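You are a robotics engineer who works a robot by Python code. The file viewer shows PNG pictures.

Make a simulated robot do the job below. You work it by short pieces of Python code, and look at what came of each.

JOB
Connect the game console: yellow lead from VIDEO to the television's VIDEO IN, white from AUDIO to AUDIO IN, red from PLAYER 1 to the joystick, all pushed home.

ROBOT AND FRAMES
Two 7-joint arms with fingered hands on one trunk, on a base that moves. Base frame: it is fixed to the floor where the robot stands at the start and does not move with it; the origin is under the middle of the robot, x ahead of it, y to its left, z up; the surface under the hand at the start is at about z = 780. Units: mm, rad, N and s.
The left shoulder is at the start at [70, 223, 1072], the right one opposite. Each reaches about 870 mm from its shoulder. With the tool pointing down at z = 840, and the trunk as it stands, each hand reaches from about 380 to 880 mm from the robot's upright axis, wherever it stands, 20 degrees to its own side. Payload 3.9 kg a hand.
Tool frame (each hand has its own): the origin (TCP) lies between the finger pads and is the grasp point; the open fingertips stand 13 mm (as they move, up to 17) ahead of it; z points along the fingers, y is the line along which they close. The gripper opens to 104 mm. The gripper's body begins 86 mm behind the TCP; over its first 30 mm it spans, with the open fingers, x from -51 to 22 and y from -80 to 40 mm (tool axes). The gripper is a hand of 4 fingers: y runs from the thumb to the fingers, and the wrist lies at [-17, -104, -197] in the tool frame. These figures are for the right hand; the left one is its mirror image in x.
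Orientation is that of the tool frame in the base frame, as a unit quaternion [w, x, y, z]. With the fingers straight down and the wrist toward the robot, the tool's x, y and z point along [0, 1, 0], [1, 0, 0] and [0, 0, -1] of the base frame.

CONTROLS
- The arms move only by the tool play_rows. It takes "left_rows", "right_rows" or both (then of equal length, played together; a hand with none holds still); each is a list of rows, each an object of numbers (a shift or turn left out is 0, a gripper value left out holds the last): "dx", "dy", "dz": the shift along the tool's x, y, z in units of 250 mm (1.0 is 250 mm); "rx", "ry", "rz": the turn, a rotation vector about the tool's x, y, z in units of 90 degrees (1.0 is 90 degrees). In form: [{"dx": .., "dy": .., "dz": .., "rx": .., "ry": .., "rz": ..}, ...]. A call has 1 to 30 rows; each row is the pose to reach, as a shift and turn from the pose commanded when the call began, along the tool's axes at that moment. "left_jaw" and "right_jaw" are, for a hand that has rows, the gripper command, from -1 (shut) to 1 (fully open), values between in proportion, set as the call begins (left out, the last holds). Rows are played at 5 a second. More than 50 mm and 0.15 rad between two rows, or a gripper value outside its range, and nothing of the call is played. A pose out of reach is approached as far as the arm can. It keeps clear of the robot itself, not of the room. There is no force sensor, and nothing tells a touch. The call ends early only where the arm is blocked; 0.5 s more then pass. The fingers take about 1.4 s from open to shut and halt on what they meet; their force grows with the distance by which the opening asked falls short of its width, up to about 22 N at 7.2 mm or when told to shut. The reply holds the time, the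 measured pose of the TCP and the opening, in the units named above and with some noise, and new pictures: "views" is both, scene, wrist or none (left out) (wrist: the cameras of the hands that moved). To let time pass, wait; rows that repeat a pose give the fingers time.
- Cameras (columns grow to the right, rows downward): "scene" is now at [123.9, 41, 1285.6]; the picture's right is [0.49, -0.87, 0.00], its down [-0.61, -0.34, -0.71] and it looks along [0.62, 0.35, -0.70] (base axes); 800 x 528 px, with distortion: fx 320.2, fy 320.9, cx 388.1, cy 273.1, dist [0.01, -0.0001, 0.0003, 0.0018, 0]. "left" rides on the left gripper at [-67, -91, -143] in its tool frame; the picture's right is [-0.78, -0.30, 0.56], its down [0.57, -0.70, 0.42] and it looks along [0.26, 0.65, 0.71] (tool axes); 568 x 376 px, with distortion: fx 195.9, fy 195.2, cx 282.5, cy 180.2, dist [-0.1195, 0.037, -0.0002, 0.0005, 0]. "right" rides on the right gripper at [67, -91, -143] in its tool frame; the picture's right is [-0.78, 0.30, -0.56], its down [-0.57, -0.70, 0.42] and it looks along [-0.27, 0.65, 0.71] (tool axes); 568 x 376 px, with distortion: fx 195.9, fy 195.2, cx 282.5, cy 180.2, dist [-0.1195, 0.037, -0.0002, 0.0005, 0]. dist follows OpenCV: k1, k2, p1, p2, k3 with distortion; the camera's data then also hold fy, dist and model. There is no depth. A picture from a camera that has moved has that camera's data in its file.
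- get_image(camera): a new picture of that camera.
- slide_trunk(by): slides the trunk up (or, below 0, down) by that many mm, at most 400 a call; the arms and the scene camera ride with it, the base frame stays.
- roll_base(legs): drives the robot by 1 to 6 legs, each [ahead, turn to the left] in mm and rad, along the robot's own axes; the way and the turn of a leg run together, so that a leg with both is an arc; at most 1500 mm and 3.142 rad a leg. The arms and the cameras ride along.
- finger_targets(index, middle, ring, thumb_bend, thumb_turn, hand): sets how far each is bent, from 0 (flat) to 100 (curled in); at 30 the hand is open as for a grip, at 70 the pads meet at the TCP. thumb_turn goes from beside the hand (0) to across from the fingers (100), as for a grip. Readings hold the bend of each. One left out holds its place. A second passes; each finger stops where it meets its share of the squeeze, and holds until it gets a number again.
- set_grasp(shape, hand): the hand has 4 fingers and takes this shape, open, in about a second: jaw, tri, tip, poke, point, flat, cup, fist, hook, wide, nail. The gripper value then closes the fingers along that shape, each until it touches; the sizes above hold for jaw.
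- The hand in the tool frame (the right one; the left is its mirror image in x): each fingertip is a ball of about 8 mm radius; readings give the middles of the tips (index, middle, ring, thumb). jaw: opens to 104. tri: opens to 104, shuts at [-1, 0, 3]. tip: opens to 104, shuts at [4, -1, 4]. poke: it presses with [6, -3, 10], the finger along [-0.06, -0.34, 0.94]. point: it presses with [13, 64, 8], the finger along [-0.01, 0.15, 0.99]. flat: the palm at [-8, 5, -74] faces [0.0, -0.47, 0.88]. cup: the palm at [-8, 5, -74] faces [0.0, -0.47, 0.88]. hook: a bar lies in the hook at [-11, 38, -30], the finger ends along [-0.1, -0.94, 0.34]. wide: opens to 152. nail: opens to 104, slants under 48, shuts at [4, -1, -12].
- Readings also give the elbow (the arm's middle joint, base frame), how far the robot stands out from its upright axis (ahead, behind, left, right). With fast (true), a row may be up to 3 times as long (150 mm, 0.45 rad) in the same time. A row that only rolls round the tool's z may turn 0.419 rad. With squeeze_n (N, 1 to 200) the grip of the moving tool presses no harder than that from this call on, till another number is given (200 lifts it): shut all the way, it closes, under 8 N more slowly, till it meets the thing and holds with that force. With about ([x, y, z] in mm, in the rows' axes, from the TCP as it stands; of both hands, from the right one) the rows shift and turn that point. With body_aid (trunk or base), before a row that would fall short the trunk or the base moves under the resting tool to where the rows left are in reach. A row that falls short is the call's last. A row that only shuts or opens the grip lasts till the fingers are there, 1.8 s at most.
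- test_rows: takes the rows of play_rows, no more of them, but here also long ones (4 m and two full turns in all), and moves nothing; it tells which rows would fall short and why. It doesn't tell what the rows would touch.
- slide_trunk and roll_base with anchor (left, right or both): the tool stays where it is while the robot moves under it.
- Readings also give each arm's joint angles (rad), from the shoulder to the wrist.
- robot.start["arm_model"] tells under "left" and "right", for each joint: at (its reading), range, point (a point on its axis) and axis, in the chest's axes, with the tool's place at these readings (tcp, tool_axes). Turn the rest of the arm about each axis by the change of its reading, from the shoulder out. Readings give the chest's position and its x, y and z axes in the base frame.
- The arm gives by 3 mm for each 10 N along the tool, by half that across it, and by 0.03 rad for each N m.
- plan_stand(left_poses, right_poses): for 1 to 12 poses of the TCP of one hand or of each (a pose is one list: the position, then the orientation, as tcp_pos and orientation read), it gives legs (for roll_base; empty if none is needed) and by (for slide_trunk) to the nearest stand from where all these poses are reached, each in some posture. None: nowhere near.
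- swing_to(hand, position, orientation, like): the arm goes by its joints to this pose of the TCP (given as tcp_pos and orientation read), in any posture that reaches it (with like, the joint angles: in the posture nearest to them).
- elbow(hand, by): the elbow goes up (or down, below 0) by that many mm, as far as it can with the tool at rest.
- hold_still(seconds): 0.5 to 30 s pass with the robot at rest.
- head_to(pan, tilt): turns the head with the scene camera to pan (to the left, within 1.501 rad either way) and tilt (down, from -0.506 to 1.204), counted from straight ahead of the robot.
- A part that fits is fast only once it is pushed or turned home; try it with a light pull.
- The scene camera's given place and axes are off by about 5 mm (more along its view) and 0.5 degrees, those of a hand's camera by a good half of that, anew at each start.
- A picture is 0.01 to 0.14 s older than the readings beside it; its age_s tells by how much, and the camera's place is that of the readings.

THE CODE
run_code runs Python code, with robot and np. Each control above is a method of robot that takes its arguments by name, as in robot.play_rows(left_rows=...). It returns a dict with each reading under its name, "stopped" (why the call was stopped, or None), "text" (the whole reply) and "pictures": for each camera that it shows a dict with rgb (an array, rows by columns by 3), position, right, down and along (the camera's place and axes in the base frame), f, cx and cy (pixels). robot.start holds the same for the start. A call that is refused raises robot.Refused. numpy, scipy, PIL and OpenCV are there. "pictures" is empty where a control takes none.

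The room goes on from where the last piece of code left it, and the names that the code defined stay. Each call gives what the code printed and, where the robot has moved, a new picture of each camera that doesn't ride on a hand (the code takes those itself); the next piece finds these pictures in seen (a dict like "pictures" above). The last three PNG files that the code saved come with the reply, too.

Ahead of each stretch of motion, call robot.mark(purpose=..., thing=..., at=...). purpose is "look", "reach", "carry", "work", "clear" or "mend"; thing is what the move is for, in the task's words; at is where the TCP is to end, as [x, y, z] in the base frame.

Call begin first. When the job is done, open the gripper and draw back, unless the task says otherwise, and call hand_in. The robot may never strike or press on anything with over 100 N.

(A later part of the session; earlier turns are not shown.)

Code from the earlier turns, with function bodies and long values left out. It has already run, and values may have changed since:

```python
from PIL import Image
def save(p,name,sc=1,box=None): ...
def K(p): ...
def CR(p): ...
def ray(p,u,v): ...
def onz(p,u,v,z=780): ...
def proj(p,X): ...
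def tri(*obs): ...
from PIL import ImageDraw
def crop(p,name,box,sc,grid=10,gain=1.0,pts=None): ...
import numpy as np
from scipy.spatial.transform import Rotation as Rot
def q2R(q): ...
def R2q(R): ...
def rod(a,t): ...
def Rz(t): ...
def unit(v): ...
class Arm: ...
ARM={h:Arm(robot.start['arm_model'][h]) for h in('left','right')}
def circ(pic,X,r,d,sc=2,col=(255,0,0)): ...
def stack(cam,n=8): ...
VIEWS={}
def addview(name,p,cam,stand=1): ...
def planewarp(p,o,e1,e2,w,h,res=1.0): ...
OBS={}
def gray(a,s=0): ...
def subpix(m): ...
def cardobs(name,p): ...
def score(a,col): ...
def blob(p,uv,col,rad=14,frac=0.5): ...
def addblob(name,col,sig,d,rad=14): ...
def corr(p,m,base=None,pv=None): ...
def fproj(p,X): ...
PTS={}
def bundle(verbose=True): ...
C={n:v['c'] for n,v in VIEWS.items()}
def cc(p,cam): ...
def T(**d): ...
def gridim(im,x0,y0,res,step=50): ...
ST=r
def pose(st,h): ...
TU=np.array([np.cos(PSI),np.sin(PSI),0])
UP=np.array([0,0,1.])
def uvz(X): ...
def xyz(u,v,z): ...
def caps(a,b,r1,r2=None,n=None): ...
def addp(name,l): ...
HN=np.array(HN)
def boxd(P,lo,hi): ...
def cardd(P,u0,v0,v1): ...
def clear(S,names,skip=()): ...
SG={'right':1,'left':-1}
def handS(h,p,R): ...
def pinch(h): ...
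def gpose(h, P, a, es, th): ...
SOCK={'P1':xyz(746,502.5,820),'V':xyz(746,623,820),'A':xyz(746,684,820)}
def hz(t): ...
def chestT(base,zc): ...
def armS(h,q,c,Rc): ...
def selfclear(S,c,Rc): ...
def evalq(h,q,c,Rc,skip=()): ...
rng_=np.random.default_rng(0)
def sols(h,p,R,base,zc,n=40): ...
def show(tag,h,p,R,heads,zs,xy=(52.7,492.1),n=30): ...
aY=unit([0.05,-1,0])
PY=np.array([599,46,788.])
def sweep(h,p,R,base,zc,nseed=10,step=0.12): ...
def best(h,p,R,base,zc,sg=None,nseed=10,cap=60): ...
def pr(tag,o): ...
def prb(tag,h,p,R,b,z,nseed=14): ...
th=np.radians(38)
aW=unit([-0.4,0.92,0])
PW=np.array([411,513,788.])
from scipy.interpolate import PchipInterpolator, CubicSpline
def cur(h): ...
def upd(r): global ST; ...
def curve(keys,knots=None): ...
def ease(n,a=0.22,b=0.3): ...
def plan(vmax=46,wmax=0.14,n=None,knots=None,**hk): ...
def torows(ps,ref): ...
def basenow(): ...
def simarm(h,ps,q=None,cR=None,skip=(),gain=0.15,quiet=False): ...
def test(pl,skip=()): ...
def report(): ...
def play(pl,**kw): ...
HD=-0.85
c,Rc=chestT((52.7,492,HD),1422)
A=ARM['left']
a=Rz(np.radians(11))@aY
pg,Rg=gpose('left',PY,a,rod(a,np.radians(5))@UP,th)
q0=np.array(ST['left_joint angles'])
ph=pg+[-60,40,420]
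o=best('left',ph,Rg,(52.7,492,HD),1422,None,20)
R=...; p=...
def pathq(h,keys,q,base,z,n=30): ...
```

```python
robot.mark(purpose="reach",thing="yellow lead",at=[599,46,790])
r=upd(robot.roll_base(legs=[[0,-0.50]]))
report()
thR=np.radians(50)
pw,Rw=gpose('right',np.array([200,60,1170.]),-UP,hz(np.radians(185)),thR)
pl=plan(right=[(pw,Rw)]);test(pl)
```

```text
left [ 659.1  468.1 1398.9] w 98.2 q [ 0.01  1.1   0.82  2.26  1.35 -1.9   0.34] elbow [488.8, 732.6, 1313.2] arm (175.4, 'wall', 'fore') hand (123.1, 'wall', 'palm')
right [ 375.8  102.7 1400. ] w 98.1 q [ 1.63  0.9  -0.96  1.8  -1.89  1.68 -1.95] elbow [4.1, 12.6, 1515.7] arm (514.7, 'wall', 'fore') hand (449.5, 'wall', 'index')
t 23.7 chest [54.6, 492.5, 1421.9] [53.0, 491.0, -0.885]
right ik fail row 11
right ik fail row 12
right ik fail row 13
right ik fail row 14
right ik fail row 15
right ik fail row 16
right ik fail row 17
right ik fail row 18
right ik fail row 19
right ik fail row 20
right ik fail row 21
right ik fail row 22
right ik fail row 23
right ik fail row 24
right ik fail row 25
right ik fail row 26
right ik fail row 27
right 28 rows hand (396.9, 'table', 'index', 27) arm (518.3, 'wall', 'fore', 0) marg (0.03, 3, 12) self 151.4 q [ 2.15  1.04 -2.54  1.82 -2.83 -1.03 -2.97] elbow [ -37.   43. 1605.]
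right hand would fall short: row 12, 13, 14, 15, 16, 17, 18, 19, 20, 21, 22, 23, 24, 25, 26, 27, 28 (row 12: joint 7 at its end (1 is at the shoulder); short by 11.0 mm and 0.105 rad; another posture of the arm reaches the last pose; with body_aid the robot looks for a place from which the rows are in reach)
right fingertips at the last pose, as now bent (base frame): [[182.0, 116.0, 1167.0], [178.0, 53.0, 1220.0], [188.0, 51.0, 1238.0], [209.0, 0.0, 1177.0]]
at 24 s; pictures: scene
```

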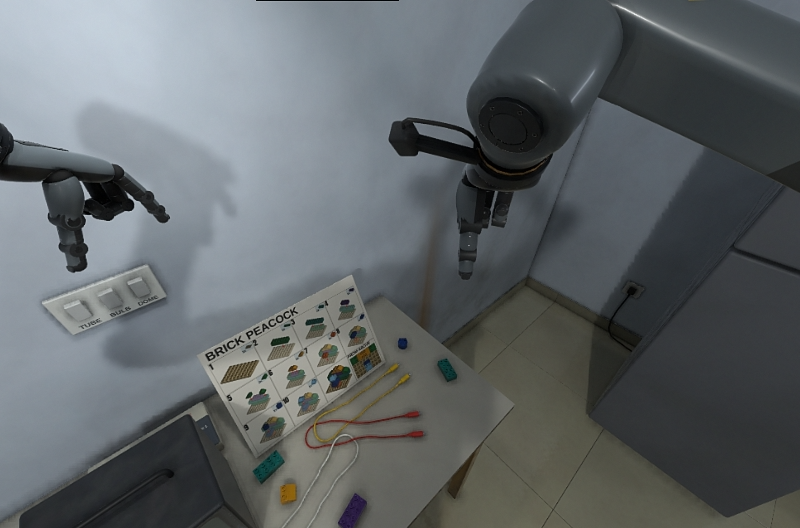

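```python
XY=(54.6,492.5)
def rel(ps,hd,z):
    # poses that would be taken at heading hd and chest height z, expressed for the robot as it stands now
    c,Rc=basenow();c2,R2=chestT((*XY,hd),z);M=Rc@R2.T
    return [(c+M@(p-c2),M@R) for p,R in ps]
for hd in(-0.3,0.1):
  for yaw in(210,240,270,300,330):
    p,R=gpose('right',np.array([470,260,830.]),-UP,hz(np.radians(yaw)),thR)
    o=[e for e in best('right',p,R,(*XY,hd),1350,1,12) if e['q'][6]<0.5];pr('%s %d %s'%(hd,yaw,clear(handS('right',p,R),HN,('table',))),o)
```

```text
-0.3 210 (145.4, 'card', 'thumb') (170.5, 'table', 'fore') 168.6 1.12 6 [ 0.6   0.86 -1.33  1.22 -0.76  0.88  0.16] [ 159.   34. 1190.]
-0.3 240 (134.6, 'card', 'thumb') (157.6, 'card', 'fore') 148.7 0.73 6 [ 0.94  0.66 -1.76  0.87 -0.56  1.27 -0.22] [ 249.   75. 1217.]
-0.3 270 (87.4, 'card', 'cam') (95.8, 'card', 'fore') 102.6 0.25 3 [ 1.06  0.25 -2.31  0.3  -0.3   1.68 -0.65] [ 301.  173. 1199.]
-0.3 300 (32.9, 'card', 'cam') None
-0.3 330 (15.4, 'card', 'cam') None
0.1 210 (145.4, 'card', 'thumb') (170.5, 'table', 'fore') 211.4 1.05 4 [-0.09  1.12 -0.72  1.47 -0.8   0.83  0.11] [ 172.   27. 1205.]
0.1 240 (134.6, 'card', 'thumb') (157.6, 'card', 'fore') 210.4 0.93 6 [ 0.61  1.21 -1.59  1.28 -0.47  1.07 -0.3 ] [ 297.   43. 1258.]
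0.1 270 (87.4, 'card', 'cam') (95.7, 'card', 'fore') 189.4 0.63 6 [ 0.88  1.01 -1.87  1.02 -0.6   1.37 -0.53] [ 360.   95. 1256.]
0.1 300 (32.9, 'card', 'cam') (58.0, 'card', 'fore') 168.9 0.47 6 [ 1.05  0.8  -2.06  0.85 -0.78  1.54 -0.79] [ 402.  153. 1254.]
0.1 330 (15.4, 'card', 'cam') (54.5, 'card', 'fore') 155.5 0.42 6 [ 1.13  0.66 -2.1   0.85 -1.09  1.58 -0.99] [ 421.  195. 1258.]
at 24 s; pictures: none, as the robot has not moved
```

```python
w=gpose('right',np.array([450,170,1100.]),-UP,hz(np.radians(245)),thR)
w=rel([w],-0.1,1350)[0];print(w[0])
pl=plan(right=[w]);test(pl)
```

```text
[ 105.7   -14.72 1179.55]
right ik fail row 11
right ik fail row 12
right ik fail row 13
right ik fail row 14
right ik fail row 15
right ik fail row 16
right ik fail row 17
right ik fail row 18
right ik fail row 19
right ik fail row 20
right ik fail row 21
right ik fail row 22
right ik fail row 23
right ik fail row 24
right ik fail row 25
right ik fail row 26
right ik fail row 27
right ik fail row 28
right ik fail row 29
right ik fail row 30
right ik fail row 31
right 32 rows hand (432.9, 'table', 'thumb', 31) arm (518.7, 'wall', 'fore', 0) marg (0.03, 3, 12) self 158.3 q [ 1.87  0.98 -2.54  1.22 -2.83 -1.73 -2.97] elbow [ -21.   14. 1541.]
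right hand would fall short: row 11, 12, 13, 14, 15, 16, 17, 18, 19, 20, 21, 22, 23, 24, 25, 26, 27, 28, 29, 30 (row 11: joint 7 at its end (1 is at the shoulder); short by 12.0 mm and 0.105 rad; another posture of the arm reaches the last pose; with body_aid the robot looks for a place from which the rows are in reach)
right fingertips at the last pose, as now bent (base frame): [[74.0, 34.0, 1170.0], [87.0, -27.0, 1222.0], [97.0, -27.0, 1240.0], [130.0, -70.0, 1179.0]]
at 24 s; pictures: scene
```

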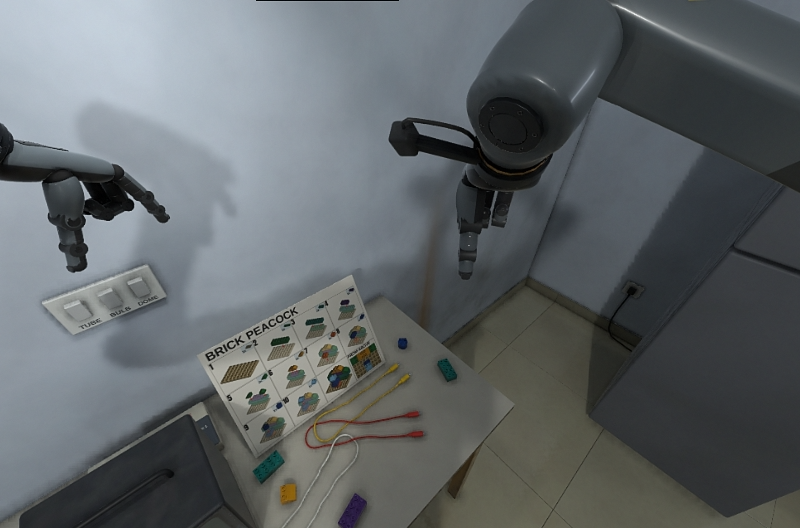

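```python
def jkeys(h,qs,goal,n=8,cR=None,start=None,q0=None,straight=0.0):
    c,Rc=cR or basenow();A=ARM[h];qs=[np.array(ST[h+'_joint angles'] if q0 is None else q0)]+[np.array(q) for q in qs]
    d=np.r_[0,np.cumsum([np.abs(b-a).max() for a,b in zip(qs,qs[1:])])];f=PchipInterpolator(d/d[-1],np.array(qs),axis=0)
    def F(q): p,R,_,_=A.fk(q);return c+Rc@p,Rc@R
    s0=start or cur(h);e0=s0[0]-F(qs[0])[0];e1=goal[0]-F(qs[-1])[0];keys=[]
    for s in np.linspace(0,1,n+1)[1:-1]:
        p,R=F(f(s));p=p+(1-s)*e0+s*e1;keys.append(((1-straight)*p+straight*((1-s)*s0[0]+s*goal[0]),R))
    return keys+[goal]
def near(h,goal,qlike,base=None,z=None,minmarg=0.25):
    c,Rc=basenow();base=base or (c[0],c[1],np.arctan2(Rc[1,0],Rc[0,0]));z=z or c[2]
    o=[e for e in best(h,*goal,base,z,None,20) if e['marg']>minmarg]
    e=min(o,key=lambda e:np.linalg.norm(e['q']-np.array(qlike)));pr('near',[e]);return e['q']
qw=near('right',w,[0.9,1.2,-1.5,1.5,-0.8,1.1,-0.4])
ks=jkeys('right',[qw],w);print(np.array([k[0] for k in ks]))
pl=plan(right=ks);test(pl)
```

```text
near (566.0, 'table', 'fore') 225.5 0.45 6 [ 1.03  1.59 -1.48  1.6  -0.61  1.56 -0.01] [-212.   39. 1460.]
[[ 349.33   86.3  1357.05]
 [ 321.41   72.15 1320.54]
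 [ 292.39   58.35 1289.27]
 [ 261.75   43.85 1261.88]
 [ 228.47   28.51 1237.3 ]
 [ 191.6    12.97 1215.11]
 [ 150.63   -1.74 1195.59]
 [ 105.7   -14.72 1179.55]]
right 32 rows hand (425.9, 'table', 'index', 22) arm (515.0, 'wall', 'fore', 0) marg (0.33, 6, 0) self 164.9 q [ 1.01  1.59 -1.45  1.6  -0.61  1.56 -0.01] elbow [-212.   39. 1459.]
right hand would fall short: row 25, 26, 27, 28, 29, 30 (row 25: joint 7 at its end (1 is at the shoulder); short by 5.0 mm and 2.583 rad; another posture of the arm reaches the last pose; with body_aid the robot looks for a place from which the rows are in reach)
right fingertips at the last pose, as now bent (base frame): [[74.0, 34.0, 1170.0], [87.0, -27.0, 1222.0], [97.0, -27.0, 1240.0], [130.0, -70.0, 1179.0]]
at 24 s; pictures: scene
```

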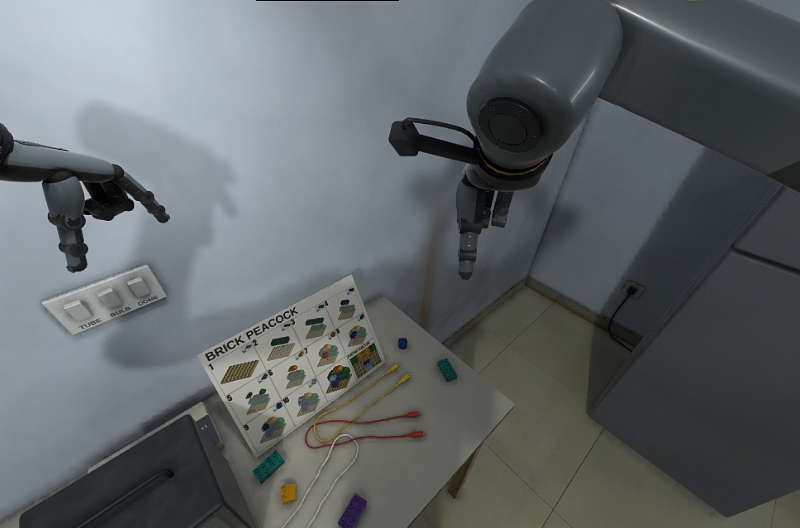

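```python
def torows(ps,ref):
    p0,R0=ref;rows=[];prev=np.zeros(3)
    for p,R in ps:
        d=R0.T@(p-p0)/250;w=Rot.from_matrix(R0.T@R).as_rotvec();n=np.linalg.norm(w)
        if n>1e-6:
            w2=w*(1-2*np.pi/n)
            if np.linalg.norm(w2-prev)<np.linalg.norm(w-prev): w=w2
        prev=w
        rows.append(dict(zip(('dx','dy','dz','rx','ry','rz'),[round(float(x),5) for x in np.r_[d,w/(np.pi/2)]])))
    return rows
def test(pl,skip=()):
    for h in pl: simarm(h,pl[h],skip=skip)
    n=len(next(iter(pl.values())));idx=np.unique(np.linspace(0,n-1,min(n,30)).round().astype(int))
    r=robot.test_rows(**{h+'_rows':torows([pl[h][i] for i in idx],cur(h)) for h in pl});ok='every row' in r['text'] and 'short' not in r['text'];print(r['text'].split('\n')[0:1] if ok else r['text']);return ok
if test(pl):
    robot.mark(purpose="reach",thing="second plug of the yellow lead",at=w[0].round().tolist())
    play(pl);report()
```

```text
right 32 rows hand (425.9, 'table', 'index', 22) arm (515.0, 'wall', 'fore', 0) marg (0.33, 6, 0) self 164.9 q [ 1.01  1.59 -1.45  1.6  -0.61  1.56 -0.01] elbow [-212.   39. 1459.]
['every row is in reach']
right err [-0.9  -1.28 -0.55] mrad [-1.48  1.33 -3.99]
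["right joints allow a turn about the tool's z of: [2.793, -2.793]"]
left [ 658.1  467.5 1400.1] w 98.2 q [ 0.01  1.1   0.82  2.26  1.35 -1.9   0.34] elbow [488.8, 732.6, 1313.2] arm (177.2, 'wall', 'fore') hand (124.1, 'wall', 'palm')
right [ 104.8  -16.  1179. ] w 98.1 q [ 0.65  1.51 -0.97  1.57 -0.74  1.64  0.1 ] elbow [-223.9, 42.1, 1418.7] arm (565.8, 'table', 'fore') hand (432.9, 'table', 'thumb')
t 30.9 chest [53.1, 491.1, 1421.5] [53.0, 490.9, -0.885]
at 31 s; pictures: scene
```

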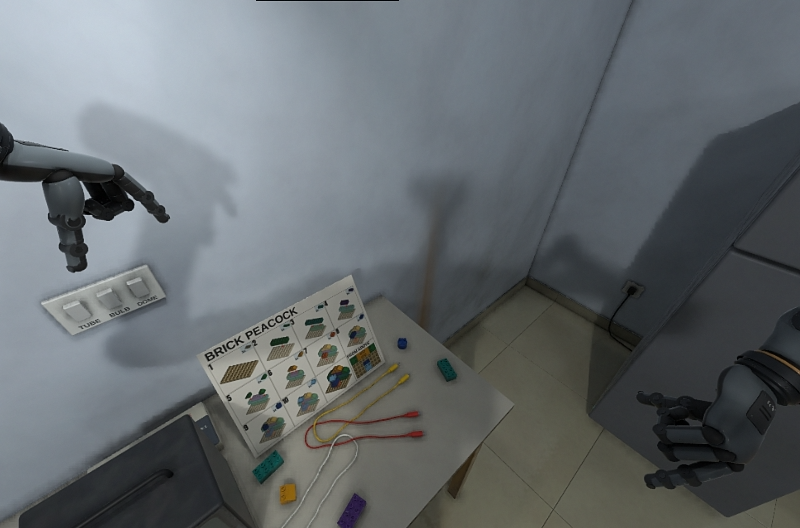

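```python
from scipy.optimize import minimize
c,Rc=basenow();A=ARM['left'];q0=np.array(ST['left_joint angles'])
def FKw(h,q,cR=None):
    c,Rc=cR or basenow();p,R,_,_=ARM[h].fk(q);return c+Rc@p,Rc@R
def segdev(qa,qb,n=9):
    ps=np.array([FKw('left',qa+(qb-qa)*s)[0] for s in np.linspace(0,1,n)]);d=unit(ps[-1]-ps[0]);t=np.clip((ps-ps[0])@d,0,np.linalg.norm(ps[-1]-ps[0]))
    return np.linalg.norm(ps-ps[0]-t[:,None]*d,axis=1).max(),np.linalg.norm(np.diff(ps,axis=0),axis=1).sum(),min(ps[0,2],ps[-1,2])-ps[:,2].min(),ps
ph=pg+[-50,30,330]
qe=near('left',(ph,Rg),[1.4,0.5,-1.9,1.5,-2.4,1.1,-0.3])
def cost(qm):
    a=segdev(q0,qm,7);b=segdev(qm,qe,7);P=np.vstack([a[3],b[3]]);m=np.minimum(qm-A.rng[:,0],A.rng[:,1]-qm)
    return a[1]+b[1]+5*np.maximum(0,uvz(P)[:,0]-700).sum()+5*np.maximum(0,1130-P[:,2]).sum()+5*(max(0,a[0]-130)+max(0,b[0]-130))+10*(max(0,a[2]-25)+max(0,b[2]-25))+3000*np.maximum(0,0.2-m).sum()+60*(np.abs(qm-q0).max()+np.abs(qe-qm).max())+20*(np.abs(qm-q0).sum()+np.abs(qe-qm).sum())
res=[]
for k in range(8):
    r_=minimize(cost,(q0+qe)/2+rng_.normal(0,0.5,7),method='Powell',options=dict(maxfev=900));res.append((r_.fun,r_.x))
res.sort(key=lambda x:x[0])
for f_,qm in res[:3]:
    print(round(f_),qm,segdev(q0,qm)[:3],segdev(qm,qe)[:3])
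qm=res[0][1]
for qa,qb in((q0,qm),(qm,qe)):
    for s in np.linspace(0,1,6):
        q=qa+(qb-qa)*s;p,R=FKw('left',q);e=evalq('left',q,c,Rc);print(p.round(),clear(handS('left',p,R),HN),selfclear(handS('left',p,R),c,Rc),e['arm'],e['self'],e['elbow'])
```

```text
near (264.4, 'wall', 'upper') 157.3 0.44 5 [ 1.66  0.76 -1.93  1.7  -2.42  1.29 -0.18] [ 523.  409. 1488.]
1581 [ 2.2   2.01 -2.36  2.28 -0.64 -0.28  0.96] (np.float64(123.94726338756494), np.float64(481.51743141185483), np.float64(0.0)) (np.float64(50.43872648507303), np.float64(401.78292725224003), np.float64(0.0))
1623 [ 1.48  2.12 -1.44  2.31 -0.24 -0.35  1.84] (np.float64(63.21403625085369), np.float64(406.41150179485464), np.float64(0.0)) (np.float64(88.16392437809019), np.float64(521.4545626904599), np.float64(1.3936690091752553))
1626 [ 0.81  2.31 -0.72  2.31  0.34 -0.36  1.63] (np.float64(37.018196562358334), np.float64(324.6198602819091), np.float64(0.0)) (np.float64(99.35021437043504), np.float64(581.1213047321037), np.float64(11.757772485590294))
[ 659.  467. 1399.] (123.3, 'wall', 'palm') 275.6 (177.2, 'wall', 'fore') 223.1 [ 490.  732. 1311.]
[ 671.  303. 1464.] (147.3, 'wall', 'ring') 267.6 (223.6, 'wall', 'upper') 225.0 [ 543.  671. 1374.]
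[ 648.  201. 1530.] (203.7, 'wall', 'ring') 235.8 (212.4, 'wall', 'upper') 214.3 [ 557.  646. 1449.]
[ 628.  160. 1560.] (228.2, 'wall', 'thumb') 225.9 (225.8, 'wall', 'upper') 201.7 [ 542.  659. 1510.]
[ 628.  171. 1533.] (221.1, 'wall', 'thumb') 227.9 (249.7, 'wall', 'upper') 204.5 [ 515.  700. 1533.]
[ 618.  204. 1444.] (223.4, 'wall', 'thumb') 228.9 (270.5, 'wall', 'upper') 211.1 [ 491.  743. 1511.]
[ 618.  204. 1444.] (223.4, 'wall', 'thumb') 228.9 (270.5, 'wall', 'upper') 211.1 [ 491.  743. 1511.]
[ 560.  156. 1365.] (259.8, 'wall', 'cam') 236.9 (247.8, 'wall', 'upper') 212.8 [ 518.  686. 1545.]
[ 529.  144. 1266.] (246.5, 'wall', 'cam') 248.0 (233.7, 'wall', 'upper') 197.6 [ 537.  617. 1560.]
[ 532.  145. 1183.] (240.9, 'card', 'index') 260.1 (230.5, 'wall', 'upper') 182.3 [ 546.  544. 1553.]
[ 549.  128. 1135.] (201.6, 'card', 'index') 271.1 (240.3, 'wall', 'upper') 169.6 [ 542.  473. 1528.]
[ 548.   83. 1120.] (212.3, 'card', 'index') 273.0 (264.4, 'wall', 'upper') 157.3 [ 523.  409. 1488.]
at 31 s; pictures: none, as the robot has not moved
```

```python
qm=res[1][1];pm,Rm=FKw('left',qm);print(pm)
print(min(clear(handS('left',*FKw('left',qa+(qb-qa)*s)),HN) for qa,qb in((q0,qm),(qm,qe)) for s in np.linspace(0,1,12)))
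robot.mark(purpose="reach",thing="yellow lead",at=ph.round().tolist())
r=upd(robot.swing_to(hand='left',position=pm.tolist(),orientation=R2q(Rm),like=qm.tolist()));print(r['stopped'],ST['left_joint angles'])
if np.abs(np.array(ST['left_joint angles'])-qm).max()<0.7:
    r=upd(robot.swing_to(hand='left',position=ph.tolist(),orientation=R2q(Rg),like=qe.tolist()));print(r['stopped'])
report()
```

```text
[ 631.37  228.93 1526.43]
(123.3, 'wall', 'palm')
None [1.363, 2.131, -1.319, 2.306, -0.258, -0.349, 1.885]
None
left [ 548.2   82.6 1120.8] w 98.1 q [ 1.65  0.76 -1.92  1.7  -2.43  1.3  -0.18] elbow [521.7, 409.1, 1488.3] arm (264.6, 'wall', 'upper') hand (212.7, 'card', 'index')
right [ 105.3  -16.1 1178.8] w 98.1 q [ 0.65  1.51 -0.98  1.57 -0.74  1.64  0.1 ] elbow [-224.6, 42.0, 1418.5] arm (565.2, 'table', 'fore') hand (432.5, 'table', 'thumb')
t 37.9 chest [52.2, 490.0, 1422.3] [53.0, 491.0, -0.885]
at 38 s; pictures: scene
```

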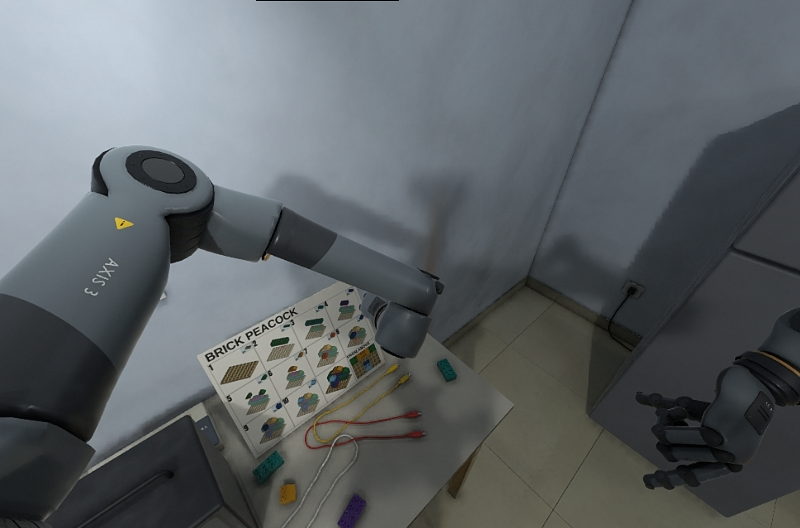

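```python
SNAP={}
def snap(name,cam,n=3,add=True):
    p=stack(cam,n);SNAP[name]=dict(p=p,cam=cam,st=dict(ST))
    if add:
        addview(name,p,cam);k=cardobs(name,cc(p,cam))
    C[name]=cc(p,cam);return p
snap('L5','left');snap('S5','scene');snap('R5','right')
hov=(pg+[-20,8,65],Rg)
robot.mark(purpose="reach",thing="yellow lead",at=hov[0].round().tolist())
r=upd(robot.slide_trunk(by=-125))
snap('L6','left')
pl=plan(left=[hov],vmax=40)
if test(pl):
    play(pl,left_jaw=-0.55);report();print(ST['left_bend'],ST['left_fingertips'])
    snap('L7','left');snap('S7','scene')
    crop(SNAP['L7']['p'],'a.png',(0,0,568,376),2.5,50,1.3);crop(SNAP['L6']['p'],'b.png',(0,0,568,376),2.5,50,1.3)
```

```text
left 5 rows hand (57.7, 'card', 'index', 4) arm (162.2, 'table', 'fore', 4) marg (0.3, 5, 3) self 142.0 q [ 1.39  0.49 -1.99  1.23 -2.57  1.1  -0.11] elbow [ 491.  371. 1259.]
['every row is in reach']
left err [-0.44 -0.14 -0.04] mrad [-1.99 -2.05  1.59]
["left joints allow a turn about the tool's z of: [0.698, -5.236]"]
left [577.7  60.7 855.3] w 28.8 q [ 1.36  0.5  -1.95  1.24 -2.6   1.12 -0.13] elbow [494.2, 374.5, 1256.0] arm (160.4, 'table', 'fore') hand (58.2, 'card', 'index')
right [ 105.2  -17.  1055.1] w 98.1 q [ 0.66  1.51 -0.99  1.57 -0.74  1.64  0.1 ] elbow [-224.6, 40.0, 1296.0] arm (455.2, 'table', 'fore') hand (323.4, 'table', 'thumb')
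t 41.6 chest [52.1, 491.0, 1297.4] [53.0, 491.0, -0.885]
[61.0, 93.0, 95.0, 58.0, 100.0] [[-8.2, 19.0, 3.8], [11.4, -3.1, -45.7], [30.0, -7.4, -54.2], [0.0, -25.0, 2.7]]
at 42 s; pictures: scene, a.png, b.png
```

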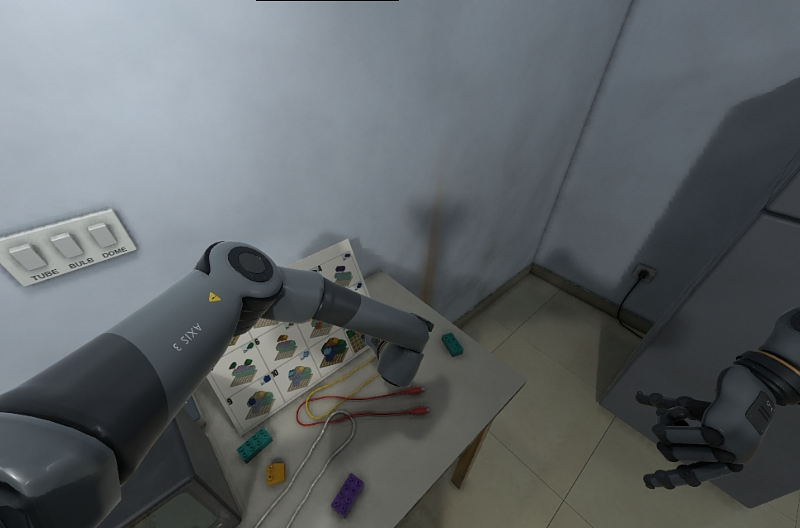

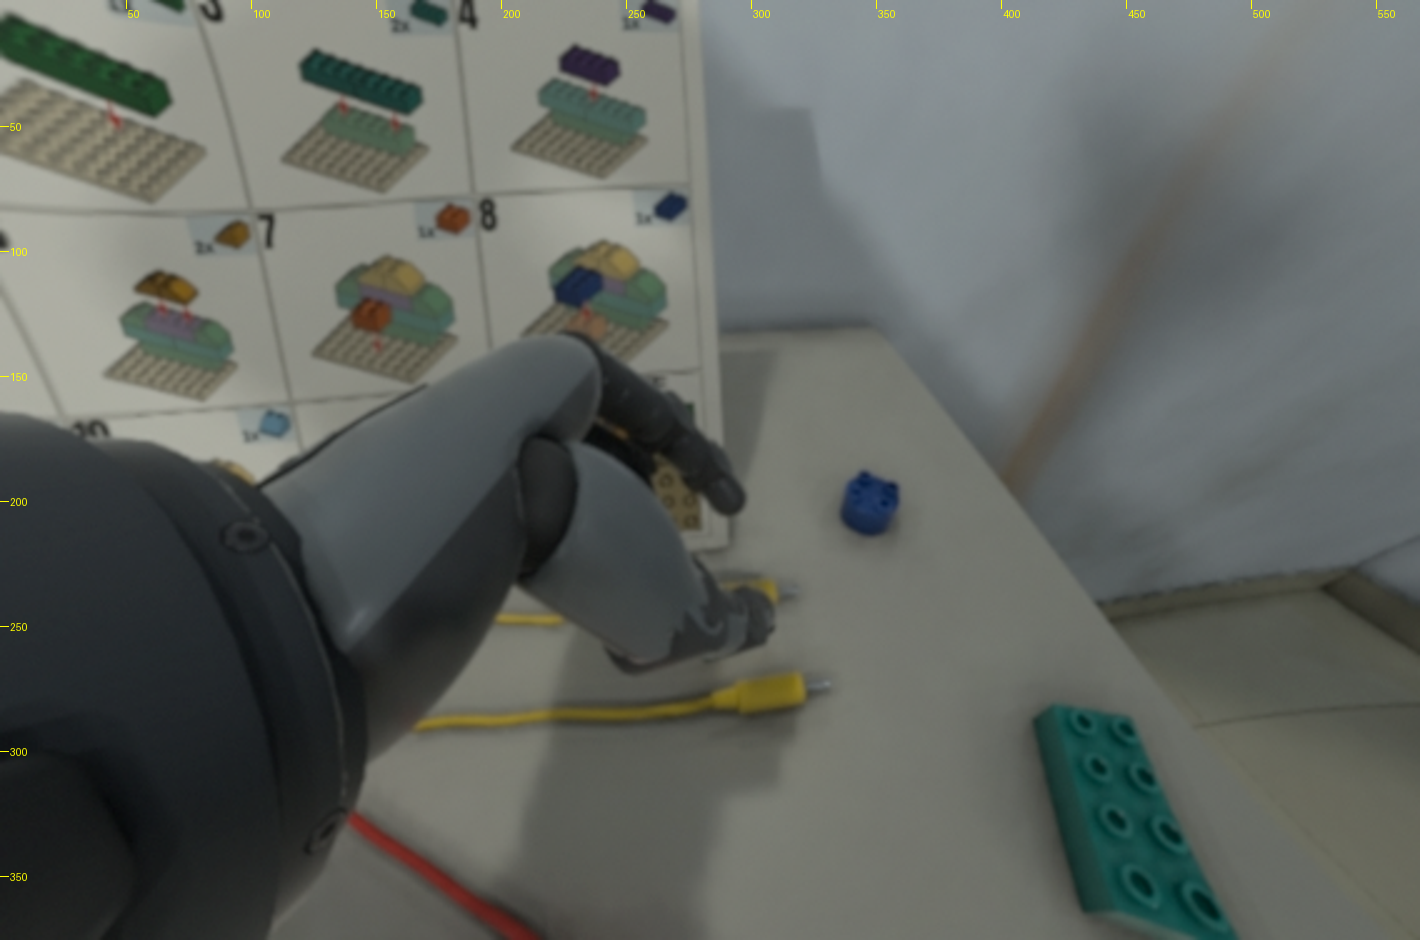

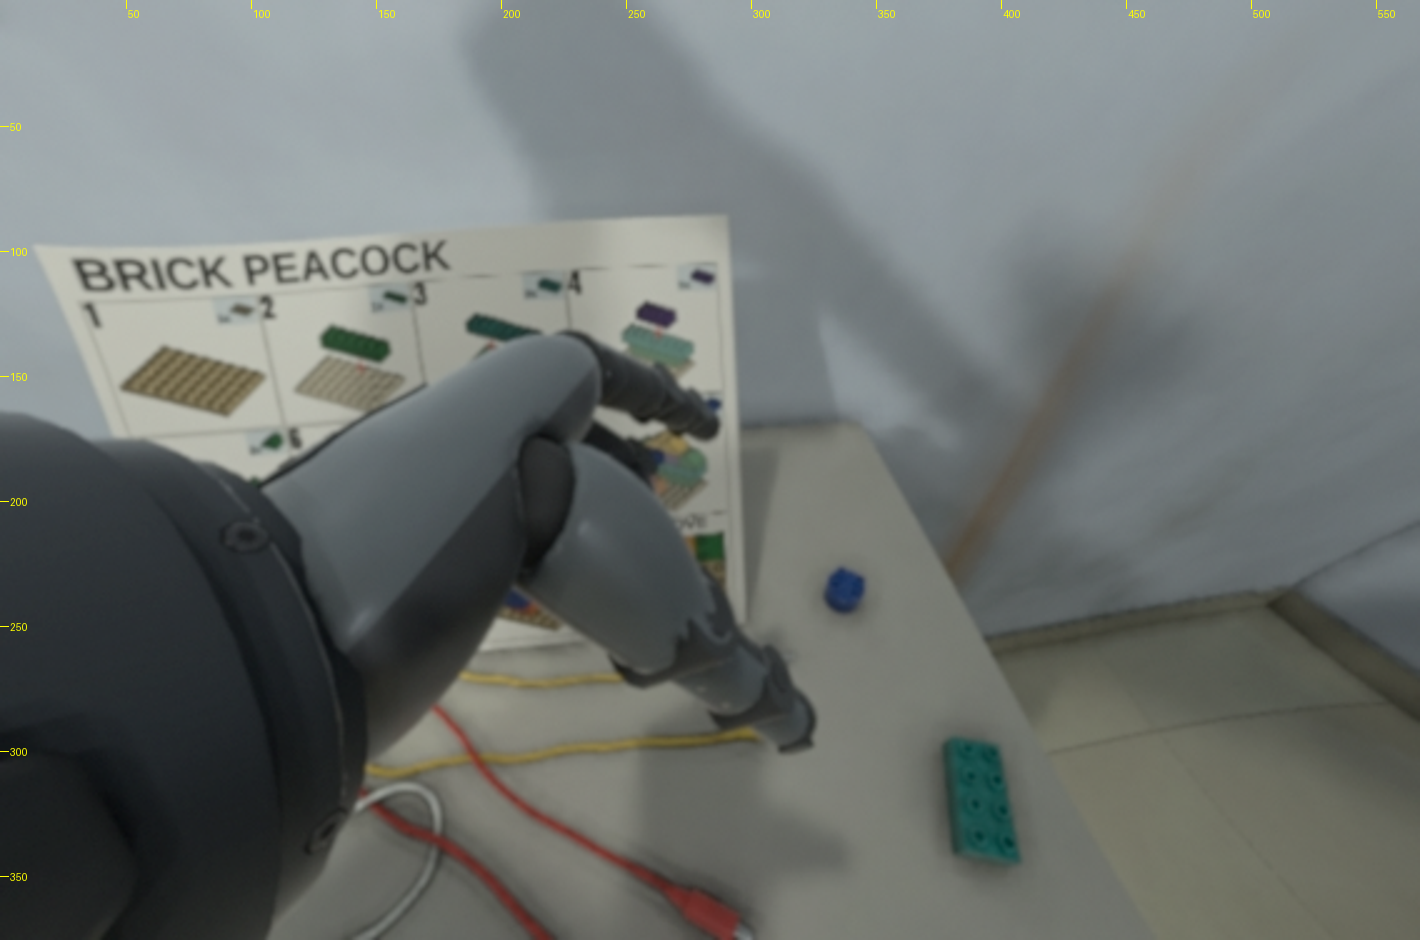

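```python
for v in('S4','S5','S7','L5','L6','L7','R5'):
    print(v,sum(v in OBS[n] for n in OBS),end='; ')
def autoblob(name,col,sig,views,rad,X=None):
    for v in views:
        uv=fproj(cc(VIEWS[v]['p'],VIEWS[v]['cam']),PTS[name] if X is None else X);b=blob(VIEWS[v]['p'],uv,col,rad)
        if b is None: continue
        print(name,v,np.round(np.array(b[:2])-uv,1),round(b[2]));OBS.setdefault(name,{})[v]=(b[0],b[1],sig)
autoblob('bluer','blue',0.7,['S4','S5','L5','L6','L7'],24)
for v in('S5','S7','L5','L6','L7','R5'): VIEWS[v]['stand']=2
bundle()
C.update({n:v['c'] for n,v in VIEWS.items()})
crop(SNAP['L7']['p'],'a.png',(250,170,350,300),10,10,1.5,pts=proj(C['L7'],[cur('left')[0]+cur('left')[1]@f for f in ST['left_fingertips']]))
ims=[]
for v in('S0','R0','S3','L5','L7','L0'):
    im,_=planewarp(C[v],np.array([650,100,786.5]),np.array([0,-1.,0]),np.array([-1.,0,0]),550,650,0.2);im=gridim((255*(im/255.)**(1/1.3)).astype(np.uint8),650,100,0.2,10);ims.append(np.array(im))
Image.fromarray(np.vstack([np.hstack(ims[:3]),np.hstack(ims[3:])])).save('b.png')
```

```text
S4 14; S5 14; S7 5; L5 1; L6 4; L7 5; R5 8; bluer S4 [-0.3  0. ] 109
bluer S5 [-2.3 -8.4] 1455
bluer L5 [ 0.8 -0.4] 122
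bluer L6 [ 0.  -0.9] 190
bluer L7 [-1.  -0.4] 401
rms 0.5501891087385002
scene [-2.83  6.89 -1.73  2.7  -2.02  7.42] [1.29 1.34 1.29 1.24 1.21 1.27]
left [-3.18 -5.06 -1.26 -1.57 -0.26  1.36] [1.53 1.29 1.21 0.77 0.98 1.34]
right [-2.06  4.21 -3.07  0.58  1.34 -1.16] [1.55 1.42 1.37 1.29 1.12 1.08]
base {0: array([ 0.65,  0.74, -0.  ]), 2: array([ 0.29,  0.82, -1.81])}
P1 [705.33 559.19 822.2 ] [1.01 0.99 1.78] res 1.3
P2 [700.98 619.48 821.03] [1.15 1.23 2.22] res 0.01
knob [538.42 911.17 869.93] [1.48 1.92 3.4 ] res 0.15
VIN [429.97 685.04 817.93] [1.   1.32 1.95] res 0.04
bluer [652.66 -33.84 793.15] [1.33 1.14 1.99] res 8.67
teal1 [559.38 448.45 794.79] [1.4  1.3  2.66] res 0.9
purple [362.91 335.8  795.66] [1.01 1.11 2.43] res 0.57
teal2 [494.6  -81.65 794.  ] [1.54 1.32 2.62] res 0.66
orange [480.63 433.28 792.34] [1.11 1.23 2.47] res 0.18
at 42 s; pictures: a.png, b.png
```

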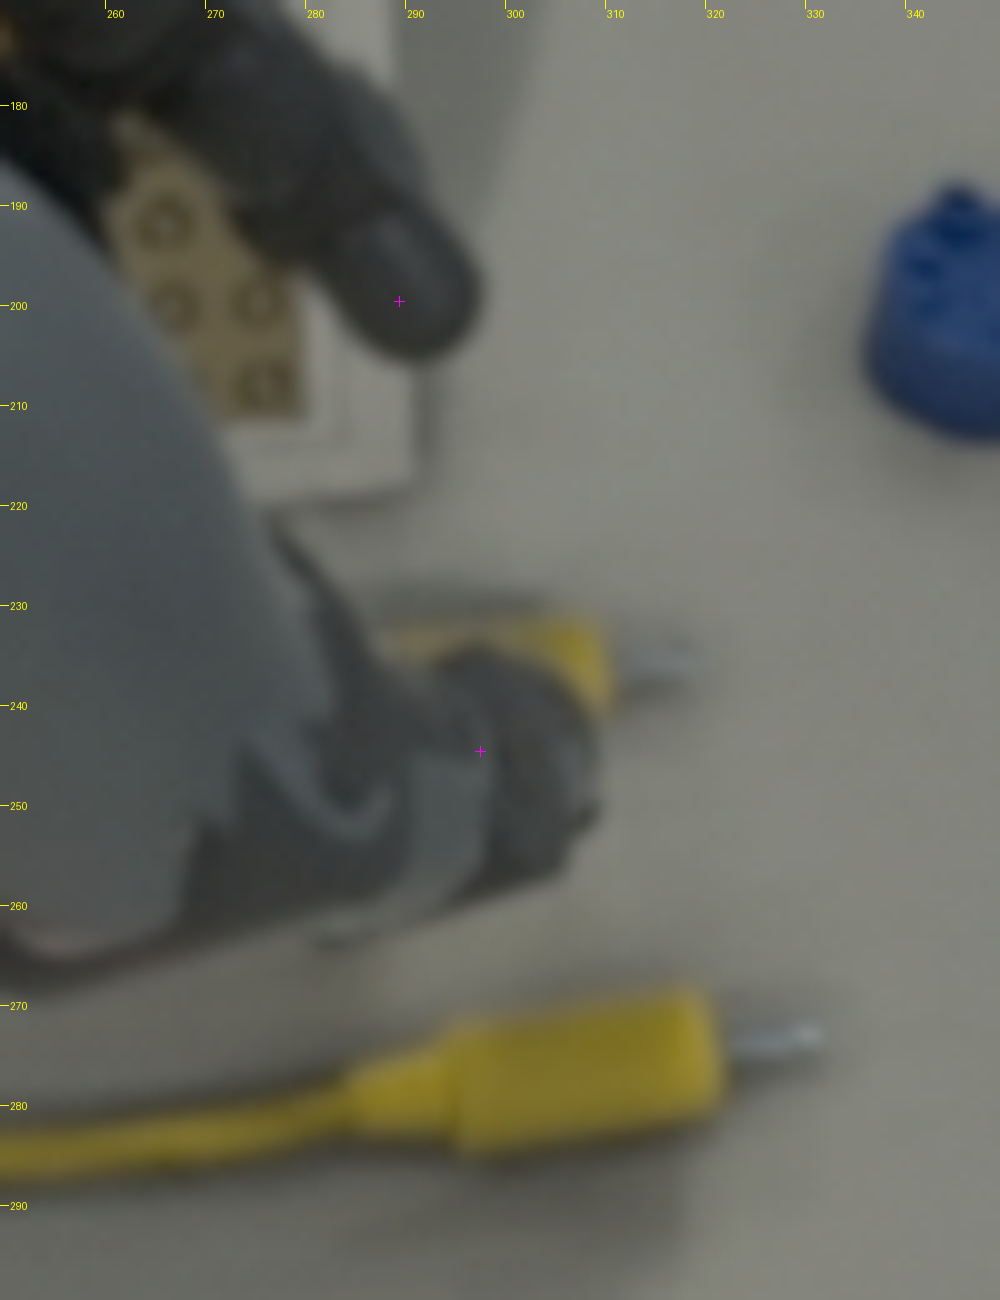

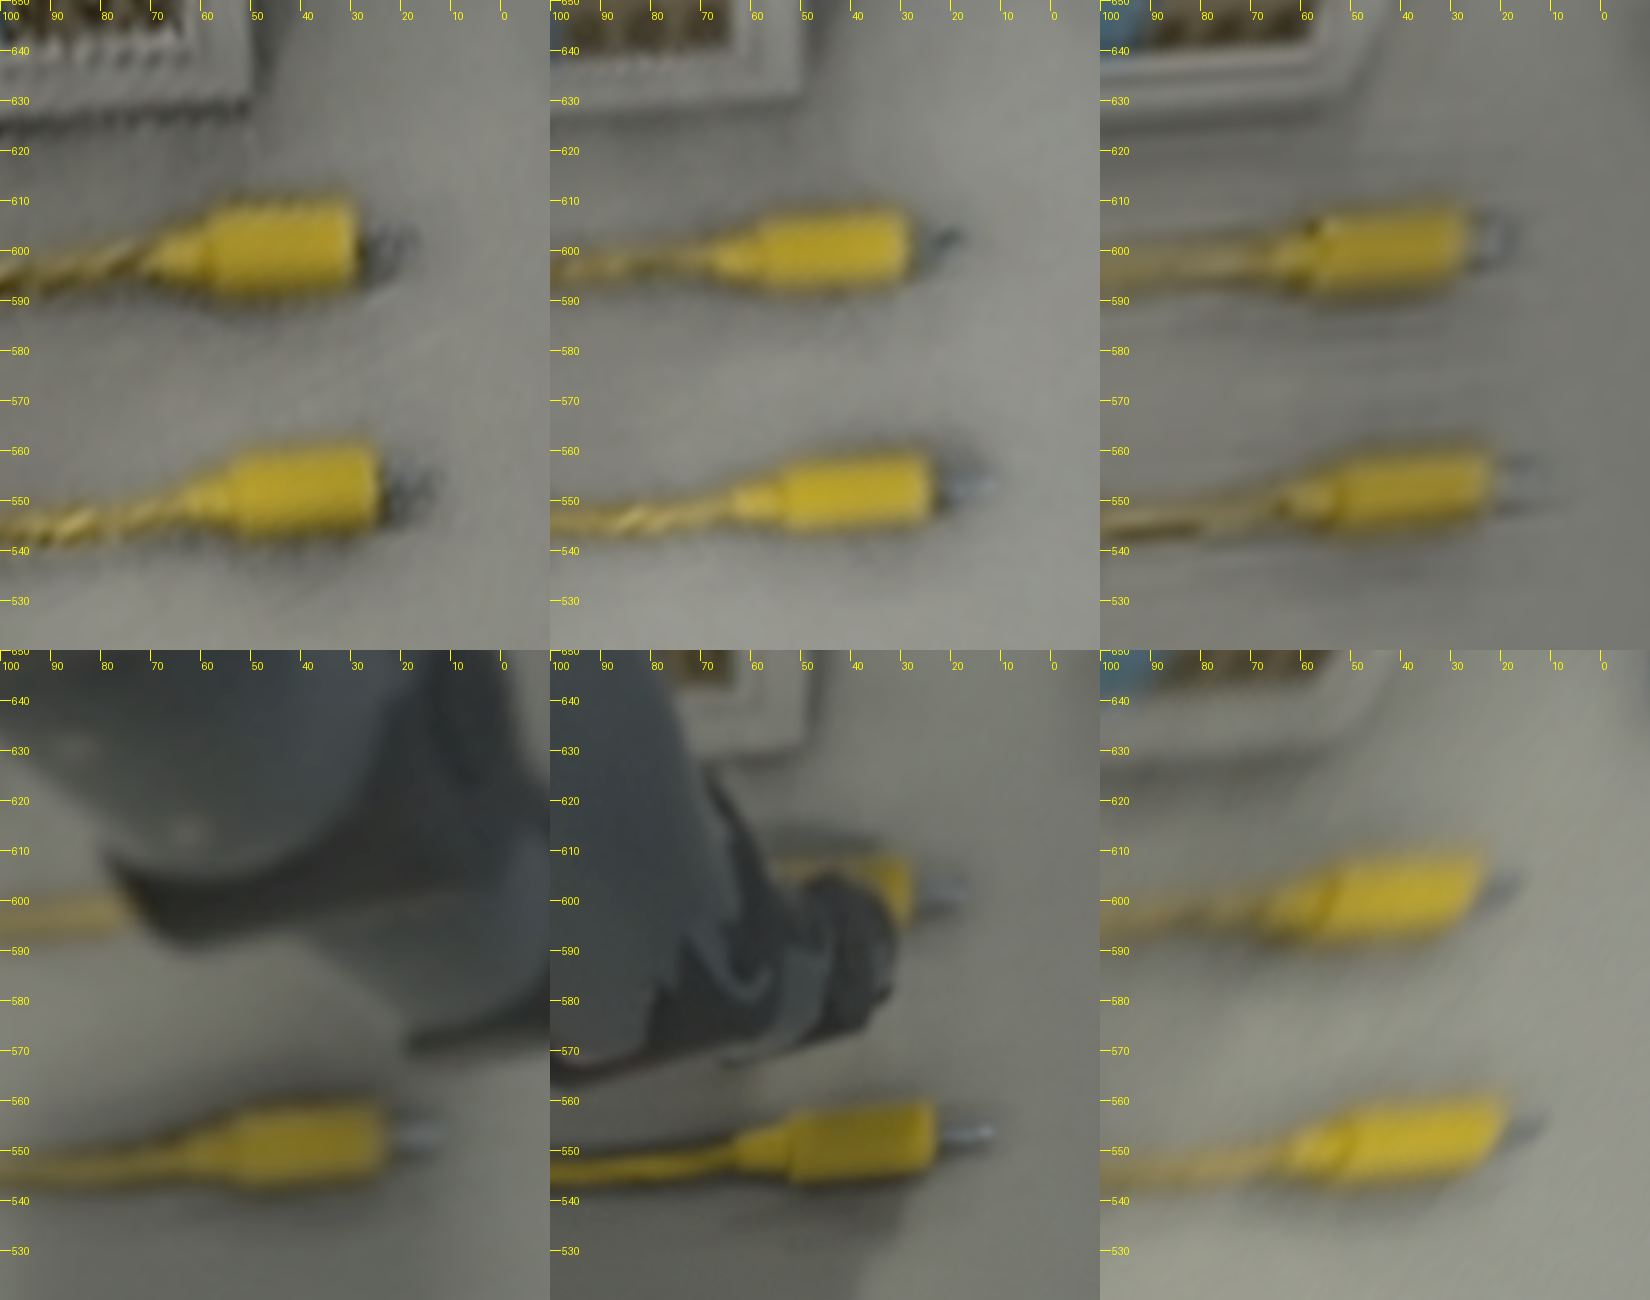

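```python
del OBS['bluer']['S5']
autoblob('yB','yellow',0.4,['S0','R0','S3','L5','L7','L0','S4','S5','R1','S2'],14,X=np.array([551,41,786.5])) if False else None
obs=[]
for v,rad in(('S0',14),('R0',14),('S3',10),('L5',14),('L7',26),('L0',16),('S4',10)):
    # front face end of near plug from the rectified strip
    im,_=planewarp(C[v],np.array([565,52,786.5]),np.array([0,-1.,0]),np.array([-1.,0,0]),110,130,0.2);s=score(im,'yellow');prof=s[:,10:100].mean(1);w=np.clip(prof-np.percentile(prof,10),0,None);w=np.clip(w-0.3*w.max(),0,None)
    xc=565-0.2*(w@np.arange(130))/w.sum();d=unit(np.array([xc,41,786.5])-C[v]['position']);obs.append((xc,d[0]/-d[2]));print(v,round(xc,2),round(d[0]/-d[2],2))
obs=np.array(obs);print('fit slope (axis z = 786.5+slope)',np.polyfit(obs[:,1],obs[:,0],1))
def gp2(h,P,a,es,th,ti,tt,obl=0.0):
    # ti, tt: index and thumb tips (tool frame). Pinch line normal to a (turned by obl) and to es
    ti=np.array(ti,float);tt=np.array(tt,float);y=unit(ti-tt);z=unit(np.array([0,0,1.])-y*y[2]);x=np.cross(y,z);F=np.array([x,y,z]).T
    a=unit(a);es=unit(es-a*(es@a));a=rod(es,obl)@a
    zz=np.sin(th)*a-np.cos(th)*es;xx=SG[h]*(np.cos(th)*a+np.sin(th)*es);R=np.array([xx,np.cross(zz,xx),zz]).T@F.T
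    return P-R@((ti+tt)/2),R
TIL,TTL=np.array([-7.3,11.8,4.0]),np.array([0,-16.8,3.2])
aY=unit([0.07,-1,0]);PY=np.array([600,48.5,789.5])
for thd in(32,36):
  for roll in(0,6):
    for obl in(0,8):
        p,R=gp2('left',PY,aY,rod(aY,np.radians(roll))@UP,np.radians(thd),TIL,TTL,np.radians(obl));S=handS('left',p,R)
        i=np.argmin(S[:,2]-S[:,3]+100*(HN=='index')+100*(HN=='thumb'))
        at=R.T@aY;cam=S[HN=='cam'][0]
        print(thd,roll,obl,'card',clear(S,HN,('table',)),'table',HN[i],round(S[i,2]-S[i,3]-780,1),'a_tool',at,'cam ahead',round((cam[:3]-PY)@aY+cam[3],1),'tips z',(p+R@TIL)[2].round(1),(p+R@TTL)[2].round(1))
```

```text
S0 552.38 0.85
R0 551.46 0.34
S3 551.88 0.48
L5 550.94 0.23
L7 551.49 0.38
L0 551.76 0.58
S4 551.82 0.42
fit slope (axis z = 786.5+slope) [  2.03 550.73]
32 0 0 card (-1.5, 'card', 'index') table ring 12.2 a_tool [-0.82 -0.22  0.53] cam ahead 12.1 tips z 789.5 789.5
32 0 8 card (1.5, 'card', 'index') table ring 12.2 a_tool [-0.78 -0.36  0.52] cam ahead 23.1 tips z 789.5 789.5
32 6 0 card (3.1, 'card', 'index') table ring 14.2 a_tool [-0.82 -0.22  0.53] cam ahead 12.1 tips z 791.0 788.0
32 6 8 card (5.9, 'card', 'index') table ring 13.4 a_tool [-0.78 -0.36  0.52] cam ahead 23.1 tips z 791.0 788.0
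36 0 0 card (-2.3, 'card', 'index') table ring 8.2 a_tool [-0.78 -0.22  0.59] cam ahead -0.1 tips z 789.5 789.5
36 0 8 card (0.9, 'card', 'index') table ring 8.2 a_tool [-0.74 -0.35  0.58] cam ahead 11.1 tips z 789.5 789.5
36 6 0 card (2.2, 'card', 'index') table ring 10.3 a_tool [-0.78 -0.22  0.59] cam ahead -0.1 tips z 791.0 788.0
36 6 8 card (5.2, 'card', 'index') table ring 9.4 a_tool [-0.74 -0.35  0.58] cam ahead 11.1 tips z 791.0 788.0
at 42 s; pictures: none, as the robot has not moved
```

```python
pL,RL=cur('left');ims=[]
for xx in(-9,):
    im,_=planewarp(C['L7'],pL+RL@[xx,-70,-100],RL[:,1],RL[:,2],750,650,0.2)
    im=Image.fromarray((255*(im/255.)**(1/1.8)).astype(np.uint8));d=ImageDraw.Draw(im)
    for y in range(-60,81,20): d.line([(y+70)*5,0,(y+70)*5,850],fill=(120,120,60));d.text(((y+70)*5+2,2),str(y),fill=(255,255,0))
    for z in range(-80,31,20): d.line([0,(z+100)*5,950,(z+100)*5],fill=(120,120,60));d.text((2,(z+100)*5+2),str(z),fill=(255,255,0))
    im.save('a.png')
R7=snap('R7','right',add=False)
uv=proj(C['R7'],pL);print(uv,np.linalg.norm(pL-C['R7']['position']))
crop(R7,'b.png',(0,0,568,376),2.5,50,1.4,pts=uv)
print(robot.test_rows(left_rows=[{}])['text'])
```

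```text
[238.98 344.95] 662.000032310357
every row is in reach
left fingertips at the last pose, as now bent (base frame): [[598.0, 57.0, 858.0], [564.0, 96.0, 884.0], [556.0, 114.0, 878.0], [554.0, 54.0, 850.0]]
at 42 s; pictures: scene, a.png, b.png
```

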